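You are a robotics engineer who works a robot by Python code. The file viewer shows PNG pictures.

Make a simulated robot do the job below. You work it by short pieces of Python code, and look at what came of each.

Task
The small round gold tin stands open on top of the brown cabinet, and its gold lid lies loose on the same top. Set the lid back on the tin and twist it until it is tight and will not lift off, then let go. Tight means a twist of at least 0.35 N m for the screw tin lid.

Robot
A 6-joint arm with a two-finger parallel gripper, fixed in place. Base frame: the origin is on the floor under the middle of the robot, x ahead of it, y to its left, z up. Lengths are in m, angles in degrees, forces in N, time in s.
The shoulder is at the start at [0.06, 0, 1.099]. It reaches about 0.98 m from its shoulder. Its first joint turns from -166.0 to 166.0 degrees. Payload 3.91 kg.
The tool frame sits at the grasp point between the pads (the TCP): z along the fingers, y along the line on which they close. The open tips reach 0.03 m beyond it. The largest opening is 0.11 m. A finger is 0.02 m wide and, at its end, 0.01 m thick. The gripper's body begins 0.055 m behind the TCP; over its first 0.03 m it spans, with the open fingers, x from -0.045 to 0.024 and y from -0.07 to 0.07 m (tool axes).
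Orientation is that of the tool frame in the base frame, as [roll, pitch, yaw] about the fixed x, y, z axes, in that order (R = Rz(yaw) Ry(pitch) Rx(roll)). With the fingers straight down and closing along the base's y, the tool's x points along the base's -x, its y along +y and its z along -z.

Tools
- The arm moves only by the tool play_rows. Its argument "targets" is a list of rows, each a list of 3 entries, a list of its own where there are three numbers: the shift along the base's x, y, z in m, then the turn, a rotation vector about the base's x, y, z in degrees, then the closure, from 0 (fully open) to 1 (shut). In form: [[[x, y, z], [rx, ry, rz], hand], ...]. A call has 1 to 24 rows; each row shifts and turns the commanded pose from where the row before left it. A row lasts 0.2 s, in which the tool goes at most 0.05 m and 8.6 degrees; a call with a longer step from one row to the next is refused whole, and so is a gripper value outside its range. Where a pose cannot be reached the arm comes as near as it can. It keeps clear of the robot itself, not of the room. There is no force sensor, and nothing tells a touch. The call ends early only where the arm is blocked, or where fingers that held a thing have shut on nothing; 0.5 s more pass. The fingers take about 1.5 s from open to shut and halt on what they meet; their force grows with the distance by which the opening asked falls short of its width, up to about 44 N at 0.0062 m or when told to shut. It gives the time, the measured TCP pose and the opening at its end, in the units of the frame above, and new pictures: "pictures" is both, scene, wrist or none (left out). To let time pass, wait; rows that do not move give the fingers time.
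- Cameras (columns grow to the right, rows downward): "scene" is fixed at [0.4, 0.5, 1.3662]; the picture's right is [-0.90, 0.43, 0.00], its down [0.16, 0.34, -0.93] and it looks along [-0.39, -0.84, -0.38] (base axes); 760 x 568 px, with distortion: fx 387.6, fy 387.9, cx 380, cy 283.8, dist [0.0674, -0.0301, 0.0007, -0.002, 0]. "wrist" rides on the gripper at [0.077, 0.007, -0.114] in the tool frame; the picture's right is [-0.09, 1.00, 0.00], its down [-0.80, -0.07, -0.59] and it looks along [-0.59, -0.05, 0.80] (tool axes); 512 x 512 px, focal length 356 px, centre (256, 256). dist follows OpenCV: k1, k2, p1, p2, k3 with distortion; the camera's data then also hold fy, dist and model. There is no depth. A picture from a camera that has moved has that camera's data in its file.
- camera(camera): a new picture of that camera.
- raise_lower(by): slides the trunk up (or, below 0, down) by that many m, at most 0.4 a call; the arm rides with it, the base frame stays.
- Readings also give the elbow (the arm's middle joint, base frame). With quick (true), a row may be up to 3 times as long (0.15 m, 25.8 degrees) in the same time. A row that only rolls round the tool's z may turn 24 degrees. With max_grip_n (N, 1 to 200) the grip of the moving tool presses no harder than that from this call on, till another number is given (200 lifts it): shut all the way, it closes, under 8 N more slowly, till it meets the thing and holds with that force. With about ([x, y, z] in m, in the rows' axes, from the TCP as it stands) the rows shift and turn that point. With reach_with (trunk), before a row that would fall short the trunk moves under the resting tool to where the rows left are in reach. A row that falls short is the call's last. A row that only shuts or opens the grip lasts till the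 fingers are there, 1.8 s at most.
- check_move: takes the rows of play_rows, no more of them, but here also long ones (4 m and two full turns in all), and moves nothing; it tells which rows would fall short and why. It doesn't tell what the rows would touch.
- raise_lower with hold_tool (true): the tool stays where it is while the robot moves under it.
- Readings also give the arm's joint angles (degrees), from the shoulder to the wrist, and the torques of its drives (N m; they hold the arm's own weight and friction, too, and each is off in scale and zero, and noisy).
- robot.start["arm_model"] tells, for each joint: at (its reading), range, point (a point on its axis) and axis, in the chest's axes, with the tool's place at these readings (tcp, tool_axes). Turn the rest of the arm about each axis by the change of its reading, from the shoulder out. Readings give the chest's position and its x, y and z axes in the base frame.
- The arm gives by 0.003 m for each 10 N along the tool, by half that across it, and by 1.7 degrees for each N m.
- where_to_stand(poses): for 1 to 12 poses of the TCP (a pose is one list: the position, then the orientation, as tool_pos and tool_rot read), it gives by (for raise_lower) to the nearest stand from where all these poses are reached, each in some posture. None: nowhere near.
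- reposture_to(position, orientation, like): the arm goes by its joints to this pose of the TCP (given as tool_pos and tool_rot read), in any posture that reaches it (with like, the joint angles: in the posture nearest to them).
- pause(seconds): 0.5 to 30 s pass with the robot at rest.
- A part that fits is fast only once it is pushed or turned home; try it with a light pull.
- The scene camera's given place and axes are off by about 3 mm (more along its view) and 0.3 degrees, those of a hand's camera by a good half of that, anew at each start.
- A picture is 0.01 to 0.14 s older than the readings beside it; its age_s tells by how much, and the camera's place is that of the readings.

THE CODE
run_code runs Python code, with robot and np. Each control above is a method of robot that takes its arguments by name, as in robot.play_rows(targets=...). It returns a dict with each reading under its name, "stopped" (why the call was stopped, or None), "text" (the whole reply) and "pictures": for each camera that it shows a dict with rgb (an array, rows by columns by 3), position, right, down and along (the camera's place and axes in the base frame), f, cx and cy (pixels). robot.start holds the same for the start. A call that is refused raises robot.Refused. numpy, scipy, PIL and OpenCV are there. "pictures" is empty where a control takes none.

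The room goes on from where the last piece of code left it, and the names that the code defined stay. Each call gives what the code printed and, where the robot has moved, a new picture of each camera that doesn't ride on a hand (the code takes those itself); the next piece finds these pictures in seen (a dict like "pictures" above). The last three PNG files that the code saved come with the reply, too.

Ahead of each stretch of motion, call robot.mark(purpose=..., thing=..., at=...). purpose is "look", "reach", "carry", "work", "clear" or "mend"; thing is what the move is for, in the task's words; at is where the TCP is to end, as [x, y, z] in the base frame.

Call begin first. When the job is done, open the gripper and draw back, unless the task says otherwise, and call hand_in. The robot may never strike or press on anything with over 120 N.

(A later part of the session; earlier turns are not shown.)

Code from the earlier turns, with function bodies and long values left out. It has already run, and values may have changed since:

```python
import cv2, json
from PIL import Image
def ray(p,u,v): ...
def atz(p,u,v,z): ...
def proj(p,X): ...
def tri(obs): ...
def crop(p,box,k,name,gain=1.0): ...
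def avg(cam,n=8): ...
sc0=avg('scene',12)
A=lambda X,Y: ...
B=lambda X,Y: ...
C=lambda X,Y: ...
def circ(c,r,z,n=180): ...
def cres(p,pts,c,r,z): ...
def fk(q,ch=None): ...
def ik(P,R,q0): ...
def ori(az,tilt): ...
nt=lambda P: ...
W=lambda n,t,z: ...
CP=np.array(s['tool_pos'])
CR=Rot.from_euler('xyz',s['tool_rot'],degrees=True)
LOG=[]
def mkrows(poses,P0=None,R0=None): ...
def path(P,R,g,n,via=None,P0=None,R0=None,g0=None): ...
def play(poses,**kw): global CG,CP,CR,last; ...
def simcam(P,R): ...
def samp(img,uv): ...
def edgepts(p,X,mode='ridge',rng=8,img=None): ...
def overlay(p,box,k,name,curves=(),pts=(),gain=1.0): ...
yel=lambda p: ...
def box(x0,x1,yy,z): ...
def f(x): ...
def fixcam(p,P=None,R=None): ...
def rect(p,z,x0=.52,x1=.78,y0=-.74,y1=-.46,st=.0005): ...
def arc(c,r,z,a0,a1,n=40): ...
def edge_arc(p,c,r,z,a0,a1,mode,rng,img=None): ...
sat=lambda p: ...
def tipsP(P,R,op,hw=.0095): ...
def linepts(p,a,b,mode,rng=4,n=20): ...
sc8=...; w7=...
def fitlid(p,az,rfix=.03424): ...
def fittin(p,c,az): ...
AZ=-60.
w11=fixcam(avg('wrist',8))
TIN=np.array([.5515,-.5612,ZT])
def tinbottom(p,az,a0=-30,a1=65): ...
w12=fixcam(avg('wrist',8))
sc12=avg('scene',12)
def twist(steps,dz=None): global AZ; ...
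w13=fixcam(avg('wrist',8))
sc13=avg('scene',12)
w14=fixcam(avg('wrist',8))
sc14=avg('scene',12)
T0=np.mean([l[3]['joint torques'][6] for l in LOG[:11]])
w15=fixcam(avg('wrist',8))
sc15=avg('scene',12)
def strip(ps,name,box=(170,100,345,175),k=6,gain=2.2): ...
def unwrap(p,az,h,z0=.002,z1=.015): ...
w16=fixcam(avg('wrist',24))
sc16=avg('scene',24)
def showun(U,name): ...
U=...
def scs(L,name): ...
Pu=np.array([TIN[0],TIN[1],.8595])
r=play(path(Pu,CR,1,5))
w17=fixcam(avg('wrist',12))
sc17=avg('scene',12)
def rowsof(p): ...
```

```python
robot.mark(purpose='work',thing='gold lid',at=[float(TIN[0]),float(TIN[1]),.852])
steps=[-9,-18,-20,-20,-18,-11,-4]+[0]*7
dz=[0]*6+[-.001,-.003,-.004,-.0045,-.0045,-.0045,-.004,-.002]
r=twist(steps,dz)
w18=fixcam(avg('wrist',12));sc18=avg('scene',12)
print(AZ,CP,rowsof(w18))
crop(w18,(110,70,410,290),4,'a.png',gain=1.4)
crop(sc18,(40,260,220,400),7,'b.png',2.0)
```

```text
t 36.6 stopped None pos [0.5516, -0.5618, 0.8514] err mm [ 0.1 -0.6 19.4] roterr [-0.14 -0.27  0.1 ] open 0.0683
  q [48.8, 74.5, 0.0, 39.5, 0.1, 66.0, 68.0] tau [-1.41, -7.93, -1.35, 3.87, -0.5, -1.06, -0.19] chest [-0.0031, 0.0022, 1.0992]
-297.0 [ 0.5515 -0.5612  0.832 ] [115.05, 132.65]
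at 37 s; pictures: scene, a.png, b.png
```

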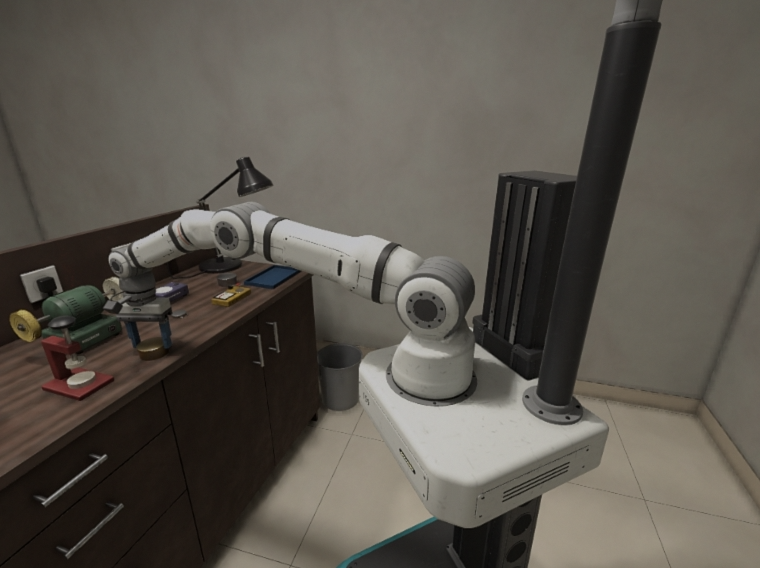

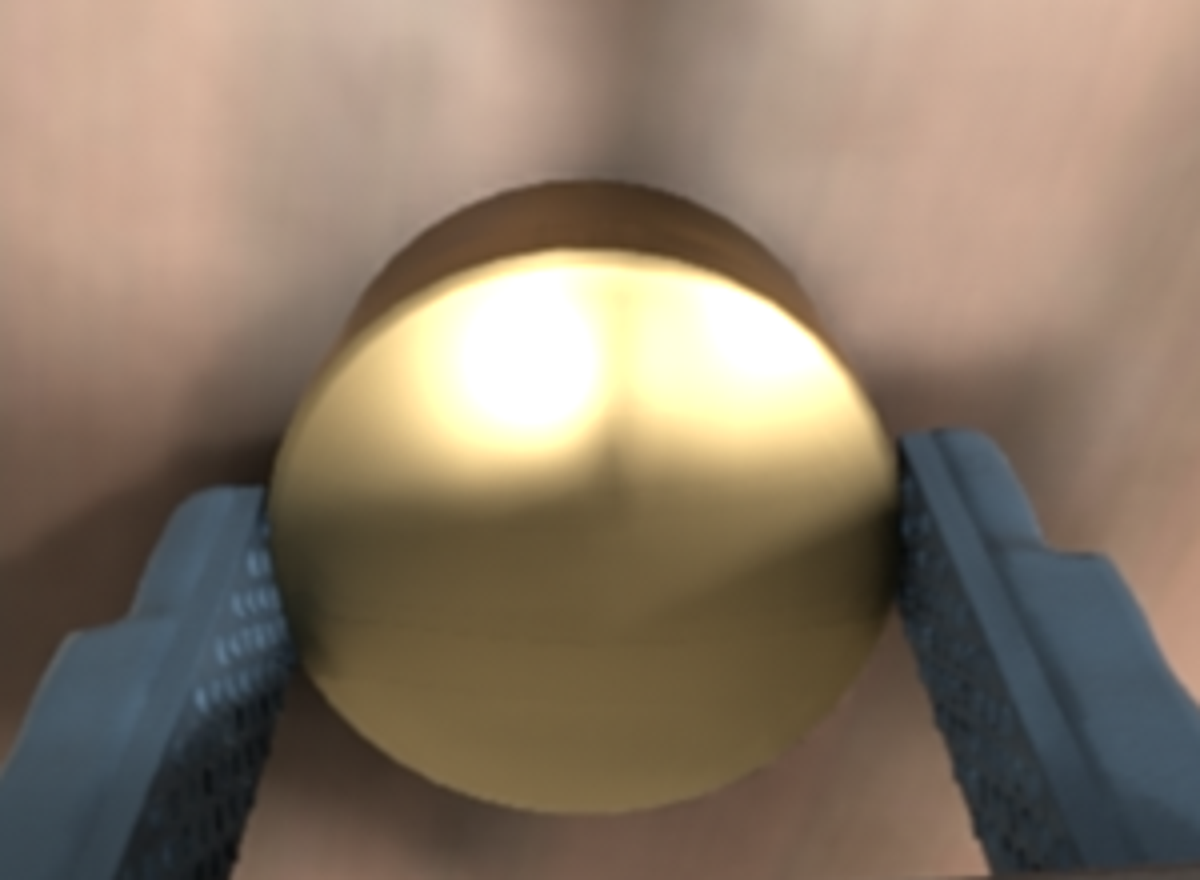

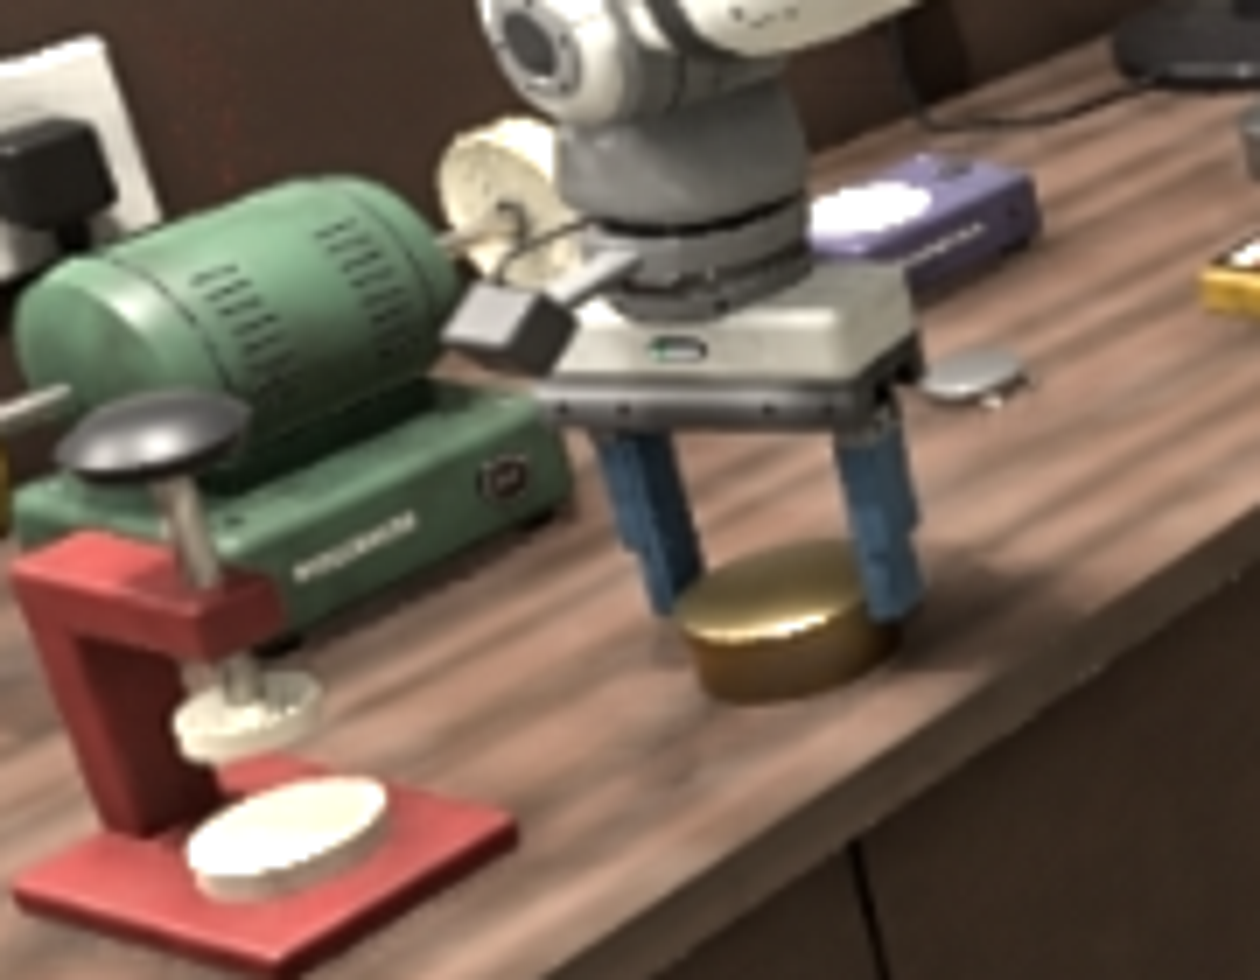

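```python
r=twist([4,7,7,7,7,6])
w19=fixcam(avg('wrist',16));sc19=avg('scene',12)
print(AZ,rowsof(w19),'twist',r['joint torques'][6]-T0)
showun([unwrap(w14,-335,.0535),unwrap(w19,-335,.0535),unwrap(w18,-297,.0535),unwrap(w16,-397,.0535)],'a.png')
strip([w14,w19],'b.png',gain=1.8)
```

```text
t 38.3 stopped None pos [0.5516, -0.5637, 0.8518] err mm [ 0.1 -2.5 19.8] roterr [-0.4  -0.08  0.7 ] open 0.0683
  q [48.9, 74.5, 0.0, 39.3, -0.2, 66.0, 105.5] tau [-4.46, -8.38, -1.51, 4.07, 0.73, -0.75, 0.24] chest [-0.0033, 0.002, 1.0989]
-335.0 [115.1, 132.85] twist 0.4309090909090909
at 38 s; pictures: scene, a.png, b.png
```

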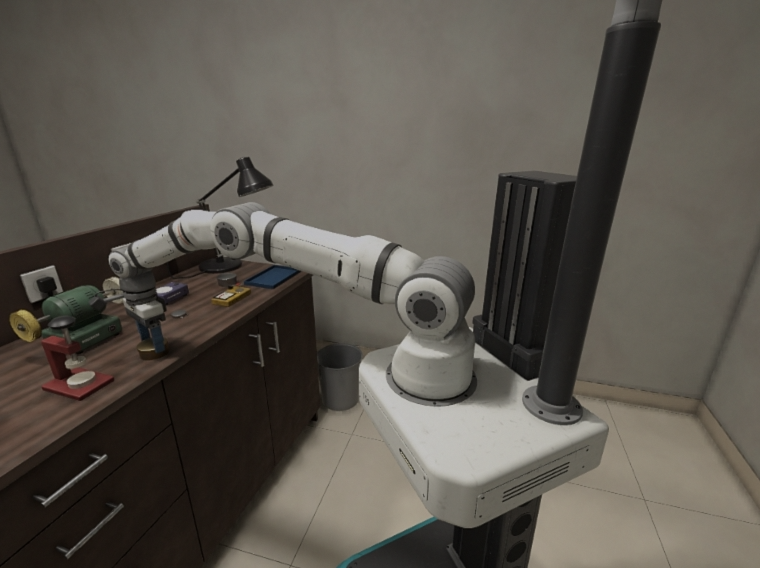

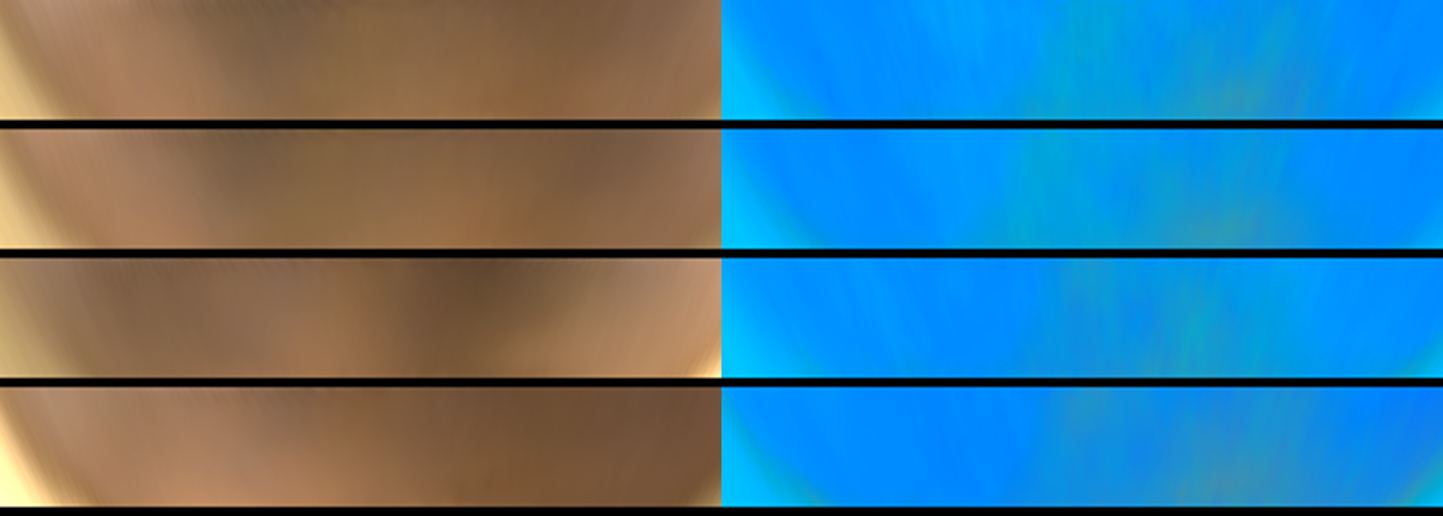

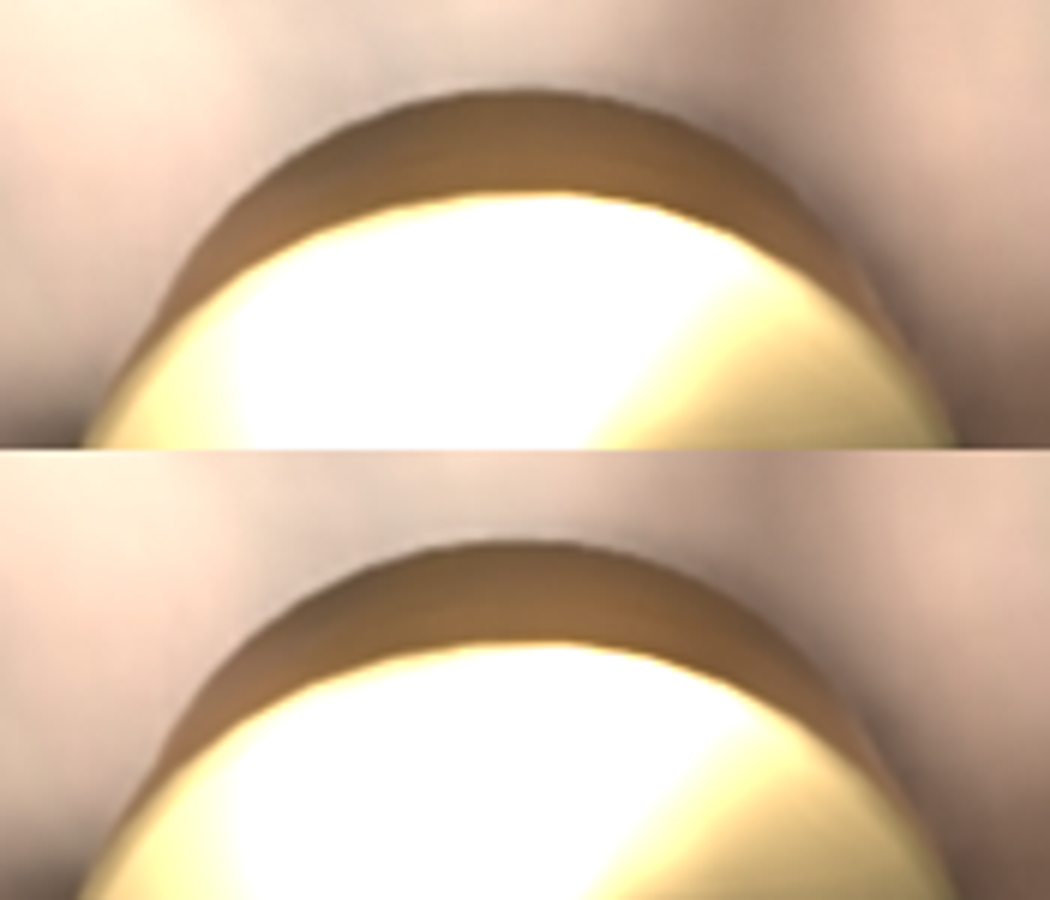

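```python
r=twist([1,3,5,5,4],dz=[-.0015,-.002,-.001])
w20=fixcam(avg('wrist',16));sc20=avg('scene',12)
print(AZ,rowsof(w20),'twist',r['joint torques'][6]-T0)
showun([unwrap(w14,-335,.0535),unwrap(w19,-335,.0535),unwrap(w20,AZ,.0535),unwrap(w15,-367,.0535)],'a.png')
crop(sc20,(40,260,220,400),7,'b.png',2.0)
```

```text
t 39.6 stopped None pos [0.5518, -0.5639, 0.8516] err mm [ 0.3 -2.7 24.1] roterr [-0.36 -0.35  0.9 ] open 0.0684
  q [48.9, 74.6, 0.0, 39.3, 0.0, 65.8, 123.2] tau [-3.8, -1.07, -1.34, 6.54, 0.77, -0.6, 0.35] chest [-0.0027, 0.0014, 1.0985]
-353.0 [115.15, 132.55] twist 0.5409090909090909
at 40 s; pictures: scene, a.png, b.png
```

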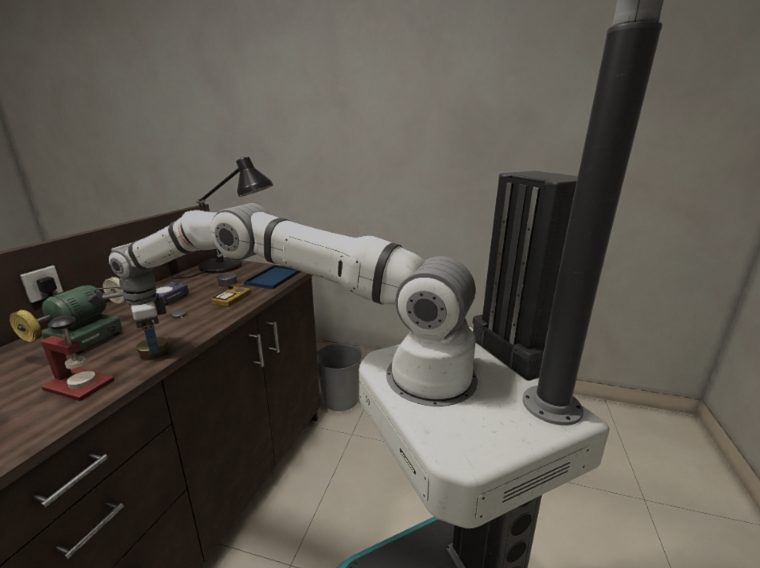

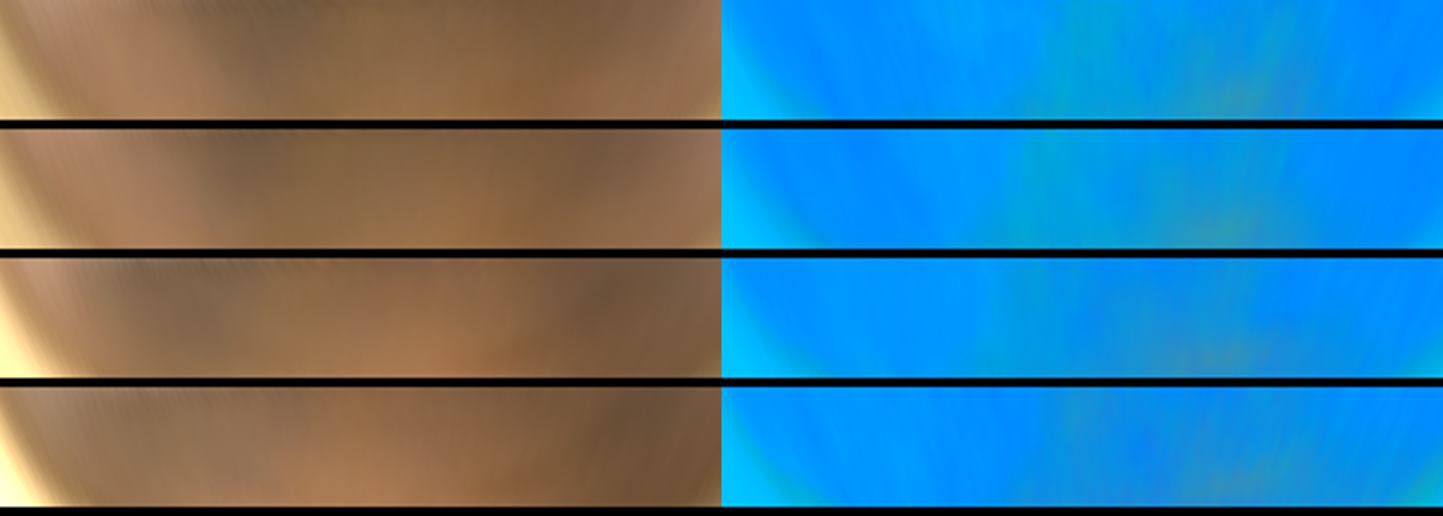

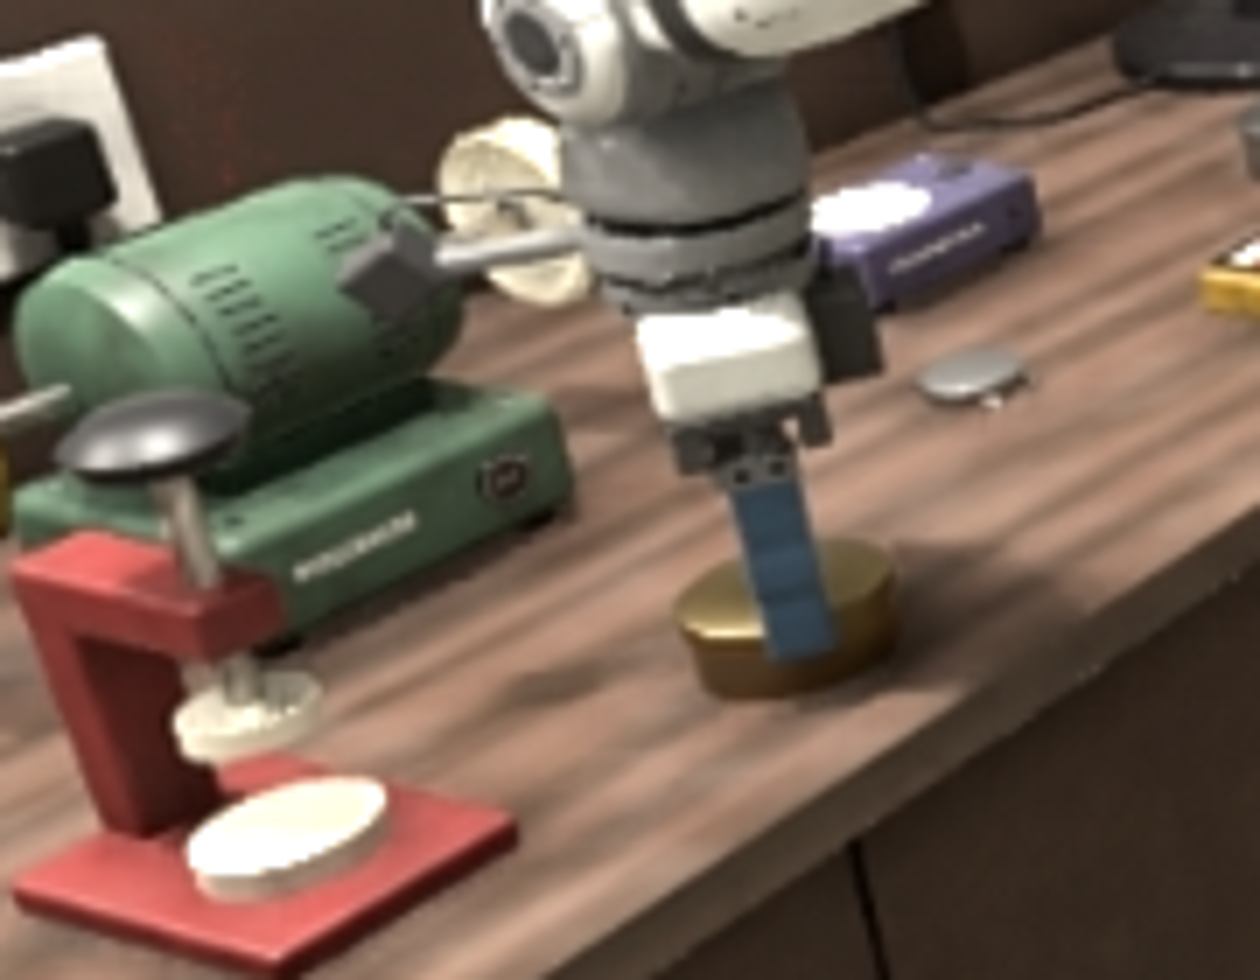

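```python
Pe=W(.64,-.07,1.01)
robot.mark(purpose='clear',thing='gold lid',at=[float(v) for v in Pe])
Pr=np.array([TIN[0],TIN[1],.8525])
ps=path(Pr,CR,1,5)+[(Pr,CR,0.2)]+path(Pe,CR,0,10,via=[Pr+[0,0,.06],Pr+[0,0,.12]],P0=Pr,g0=.2)
r=play(ps)
w21=fixcam(avg('wrist',6));sc21=avg('scene',12)
a=np.vstack([sc0['rgb'][250:410,0:320],sc21['rgb'][250:410,0:320]]);a=np.clip(a*1.8,0,255).astype(np.uint8)
Image.fromarray(a).resize((1280,1280),Image.BICUBIC).save('a.png')
crop(sc21,(124,324,184,370),18,'b.png',2.2)
crop(w21,(0,0,512,512),2,'c.png')
```

```text
t 43.5 stopped None pos [0.4619, -0.5054, 1.0095] err mm [ 1.1 -1.5 -0.5] roterr [ 0.02 -0.2   0.1 ] open 0.1094
  q [51.5, 43.7, 0.0, 75.5, 0.1, 60.8, 121.3] tau [-1.75, -34.53, -1.23, -8.08, -0.27, -0.06, -0.21] chest [-0.0002, -0.0006, 1.0987]
at 44 s; pictures: scene, a.png, b.png, c.png
```

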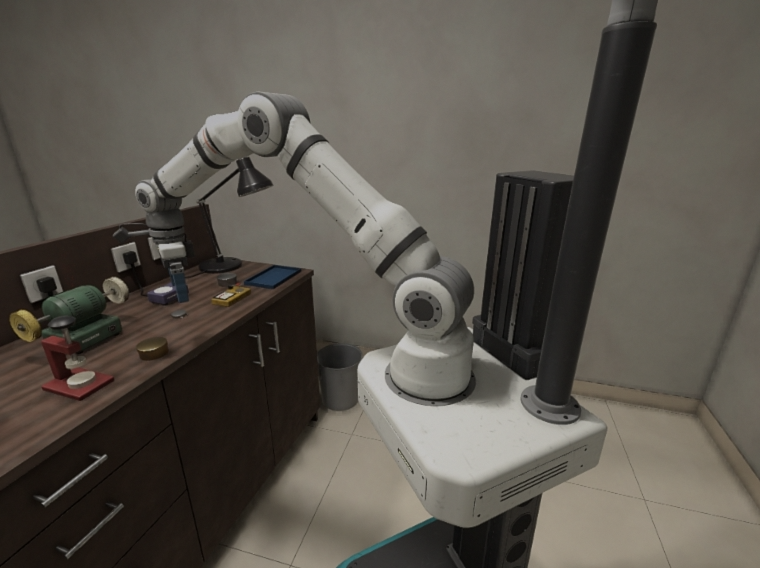

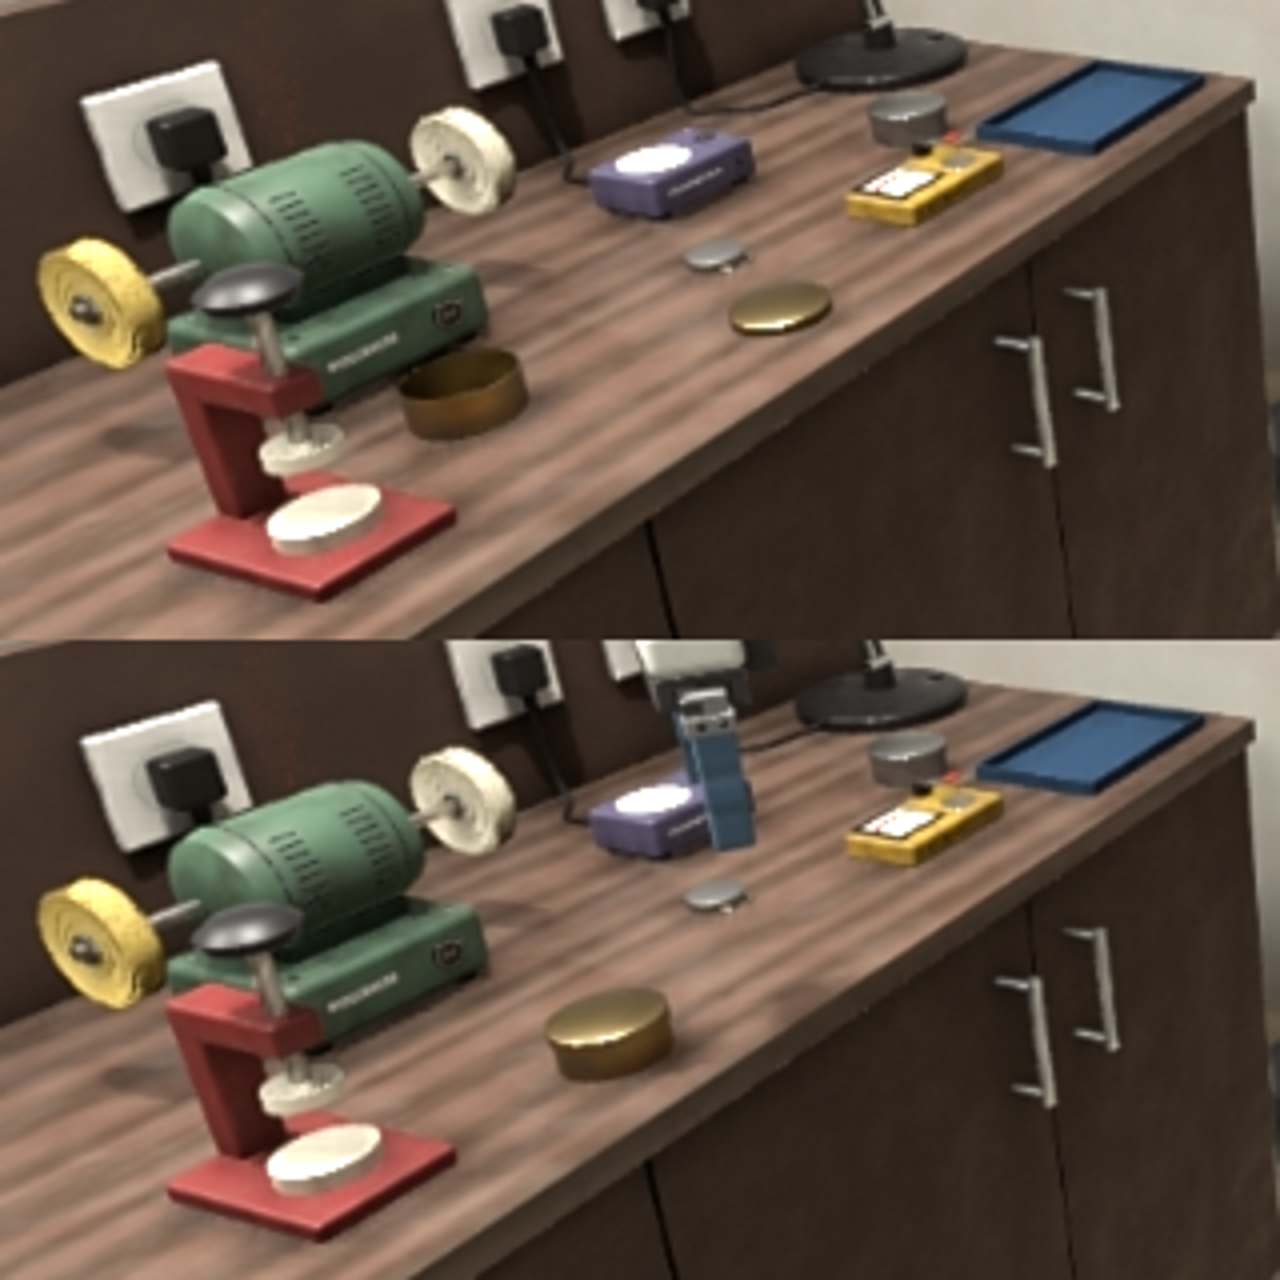

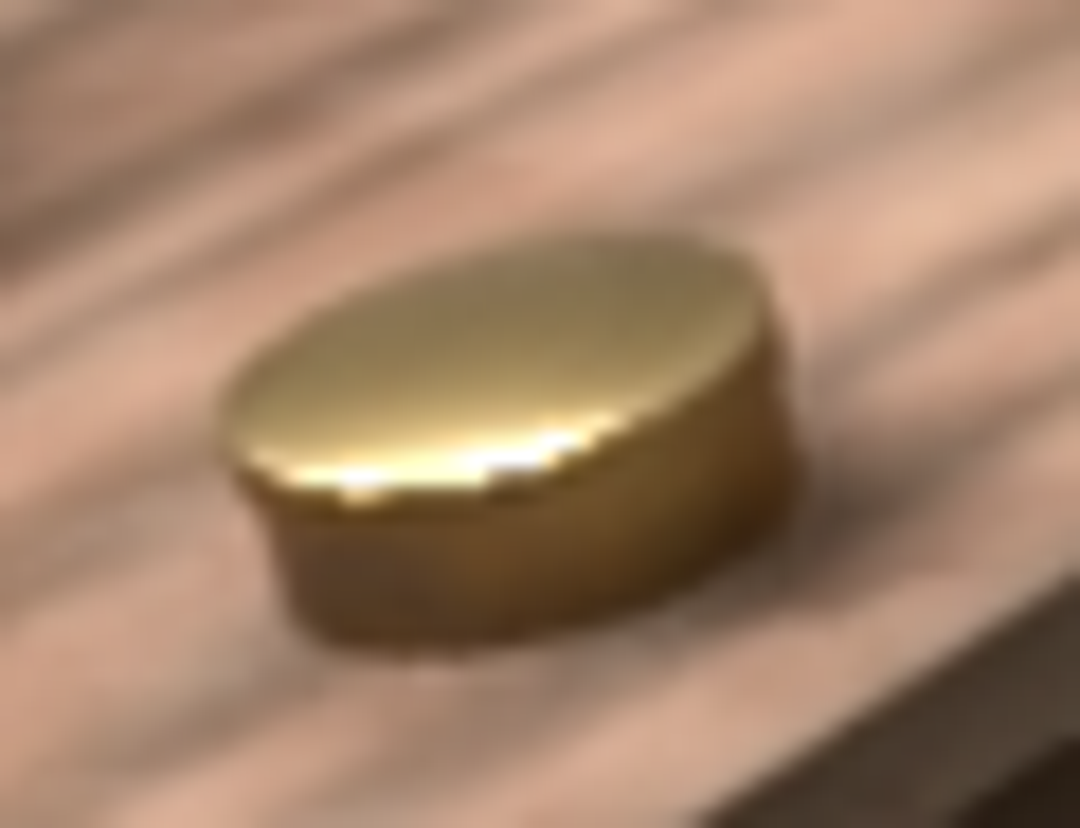

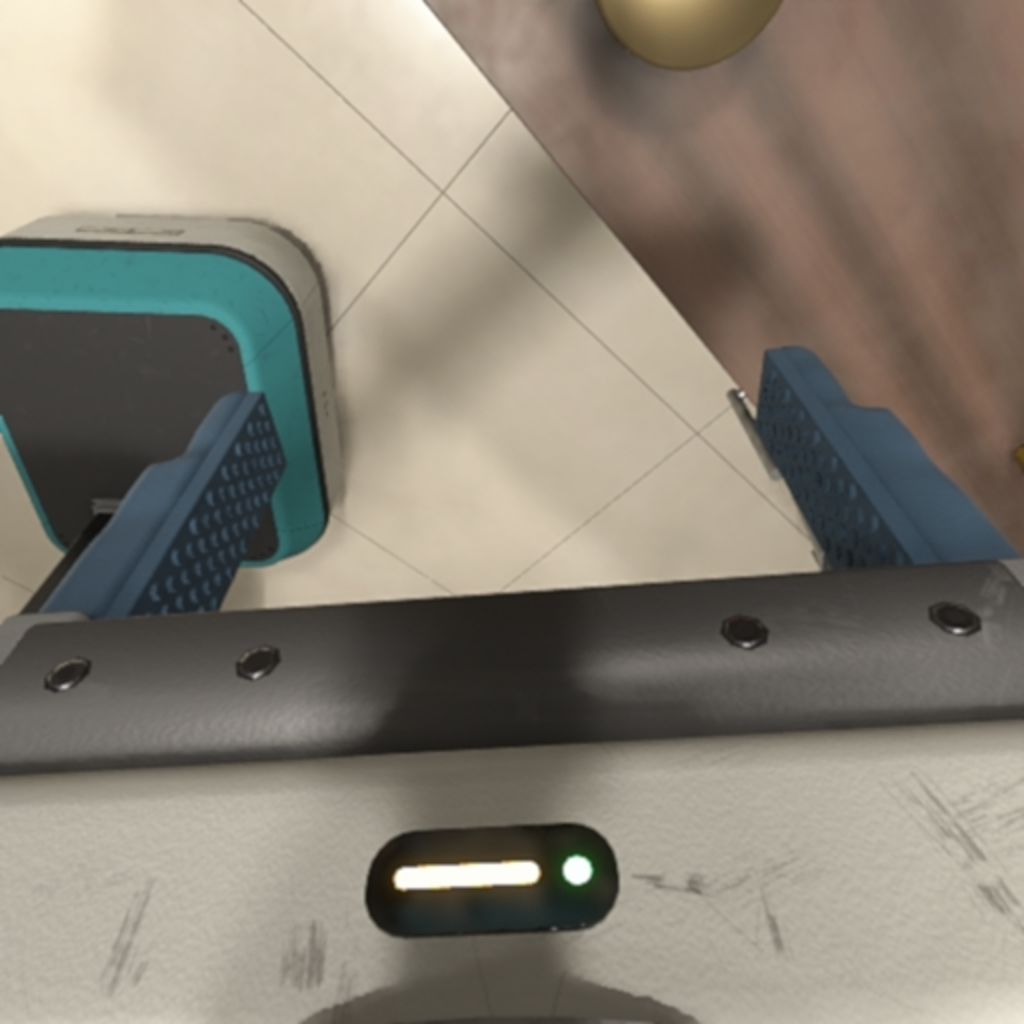

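Request:
hand_in()

```text
Handed in.
```

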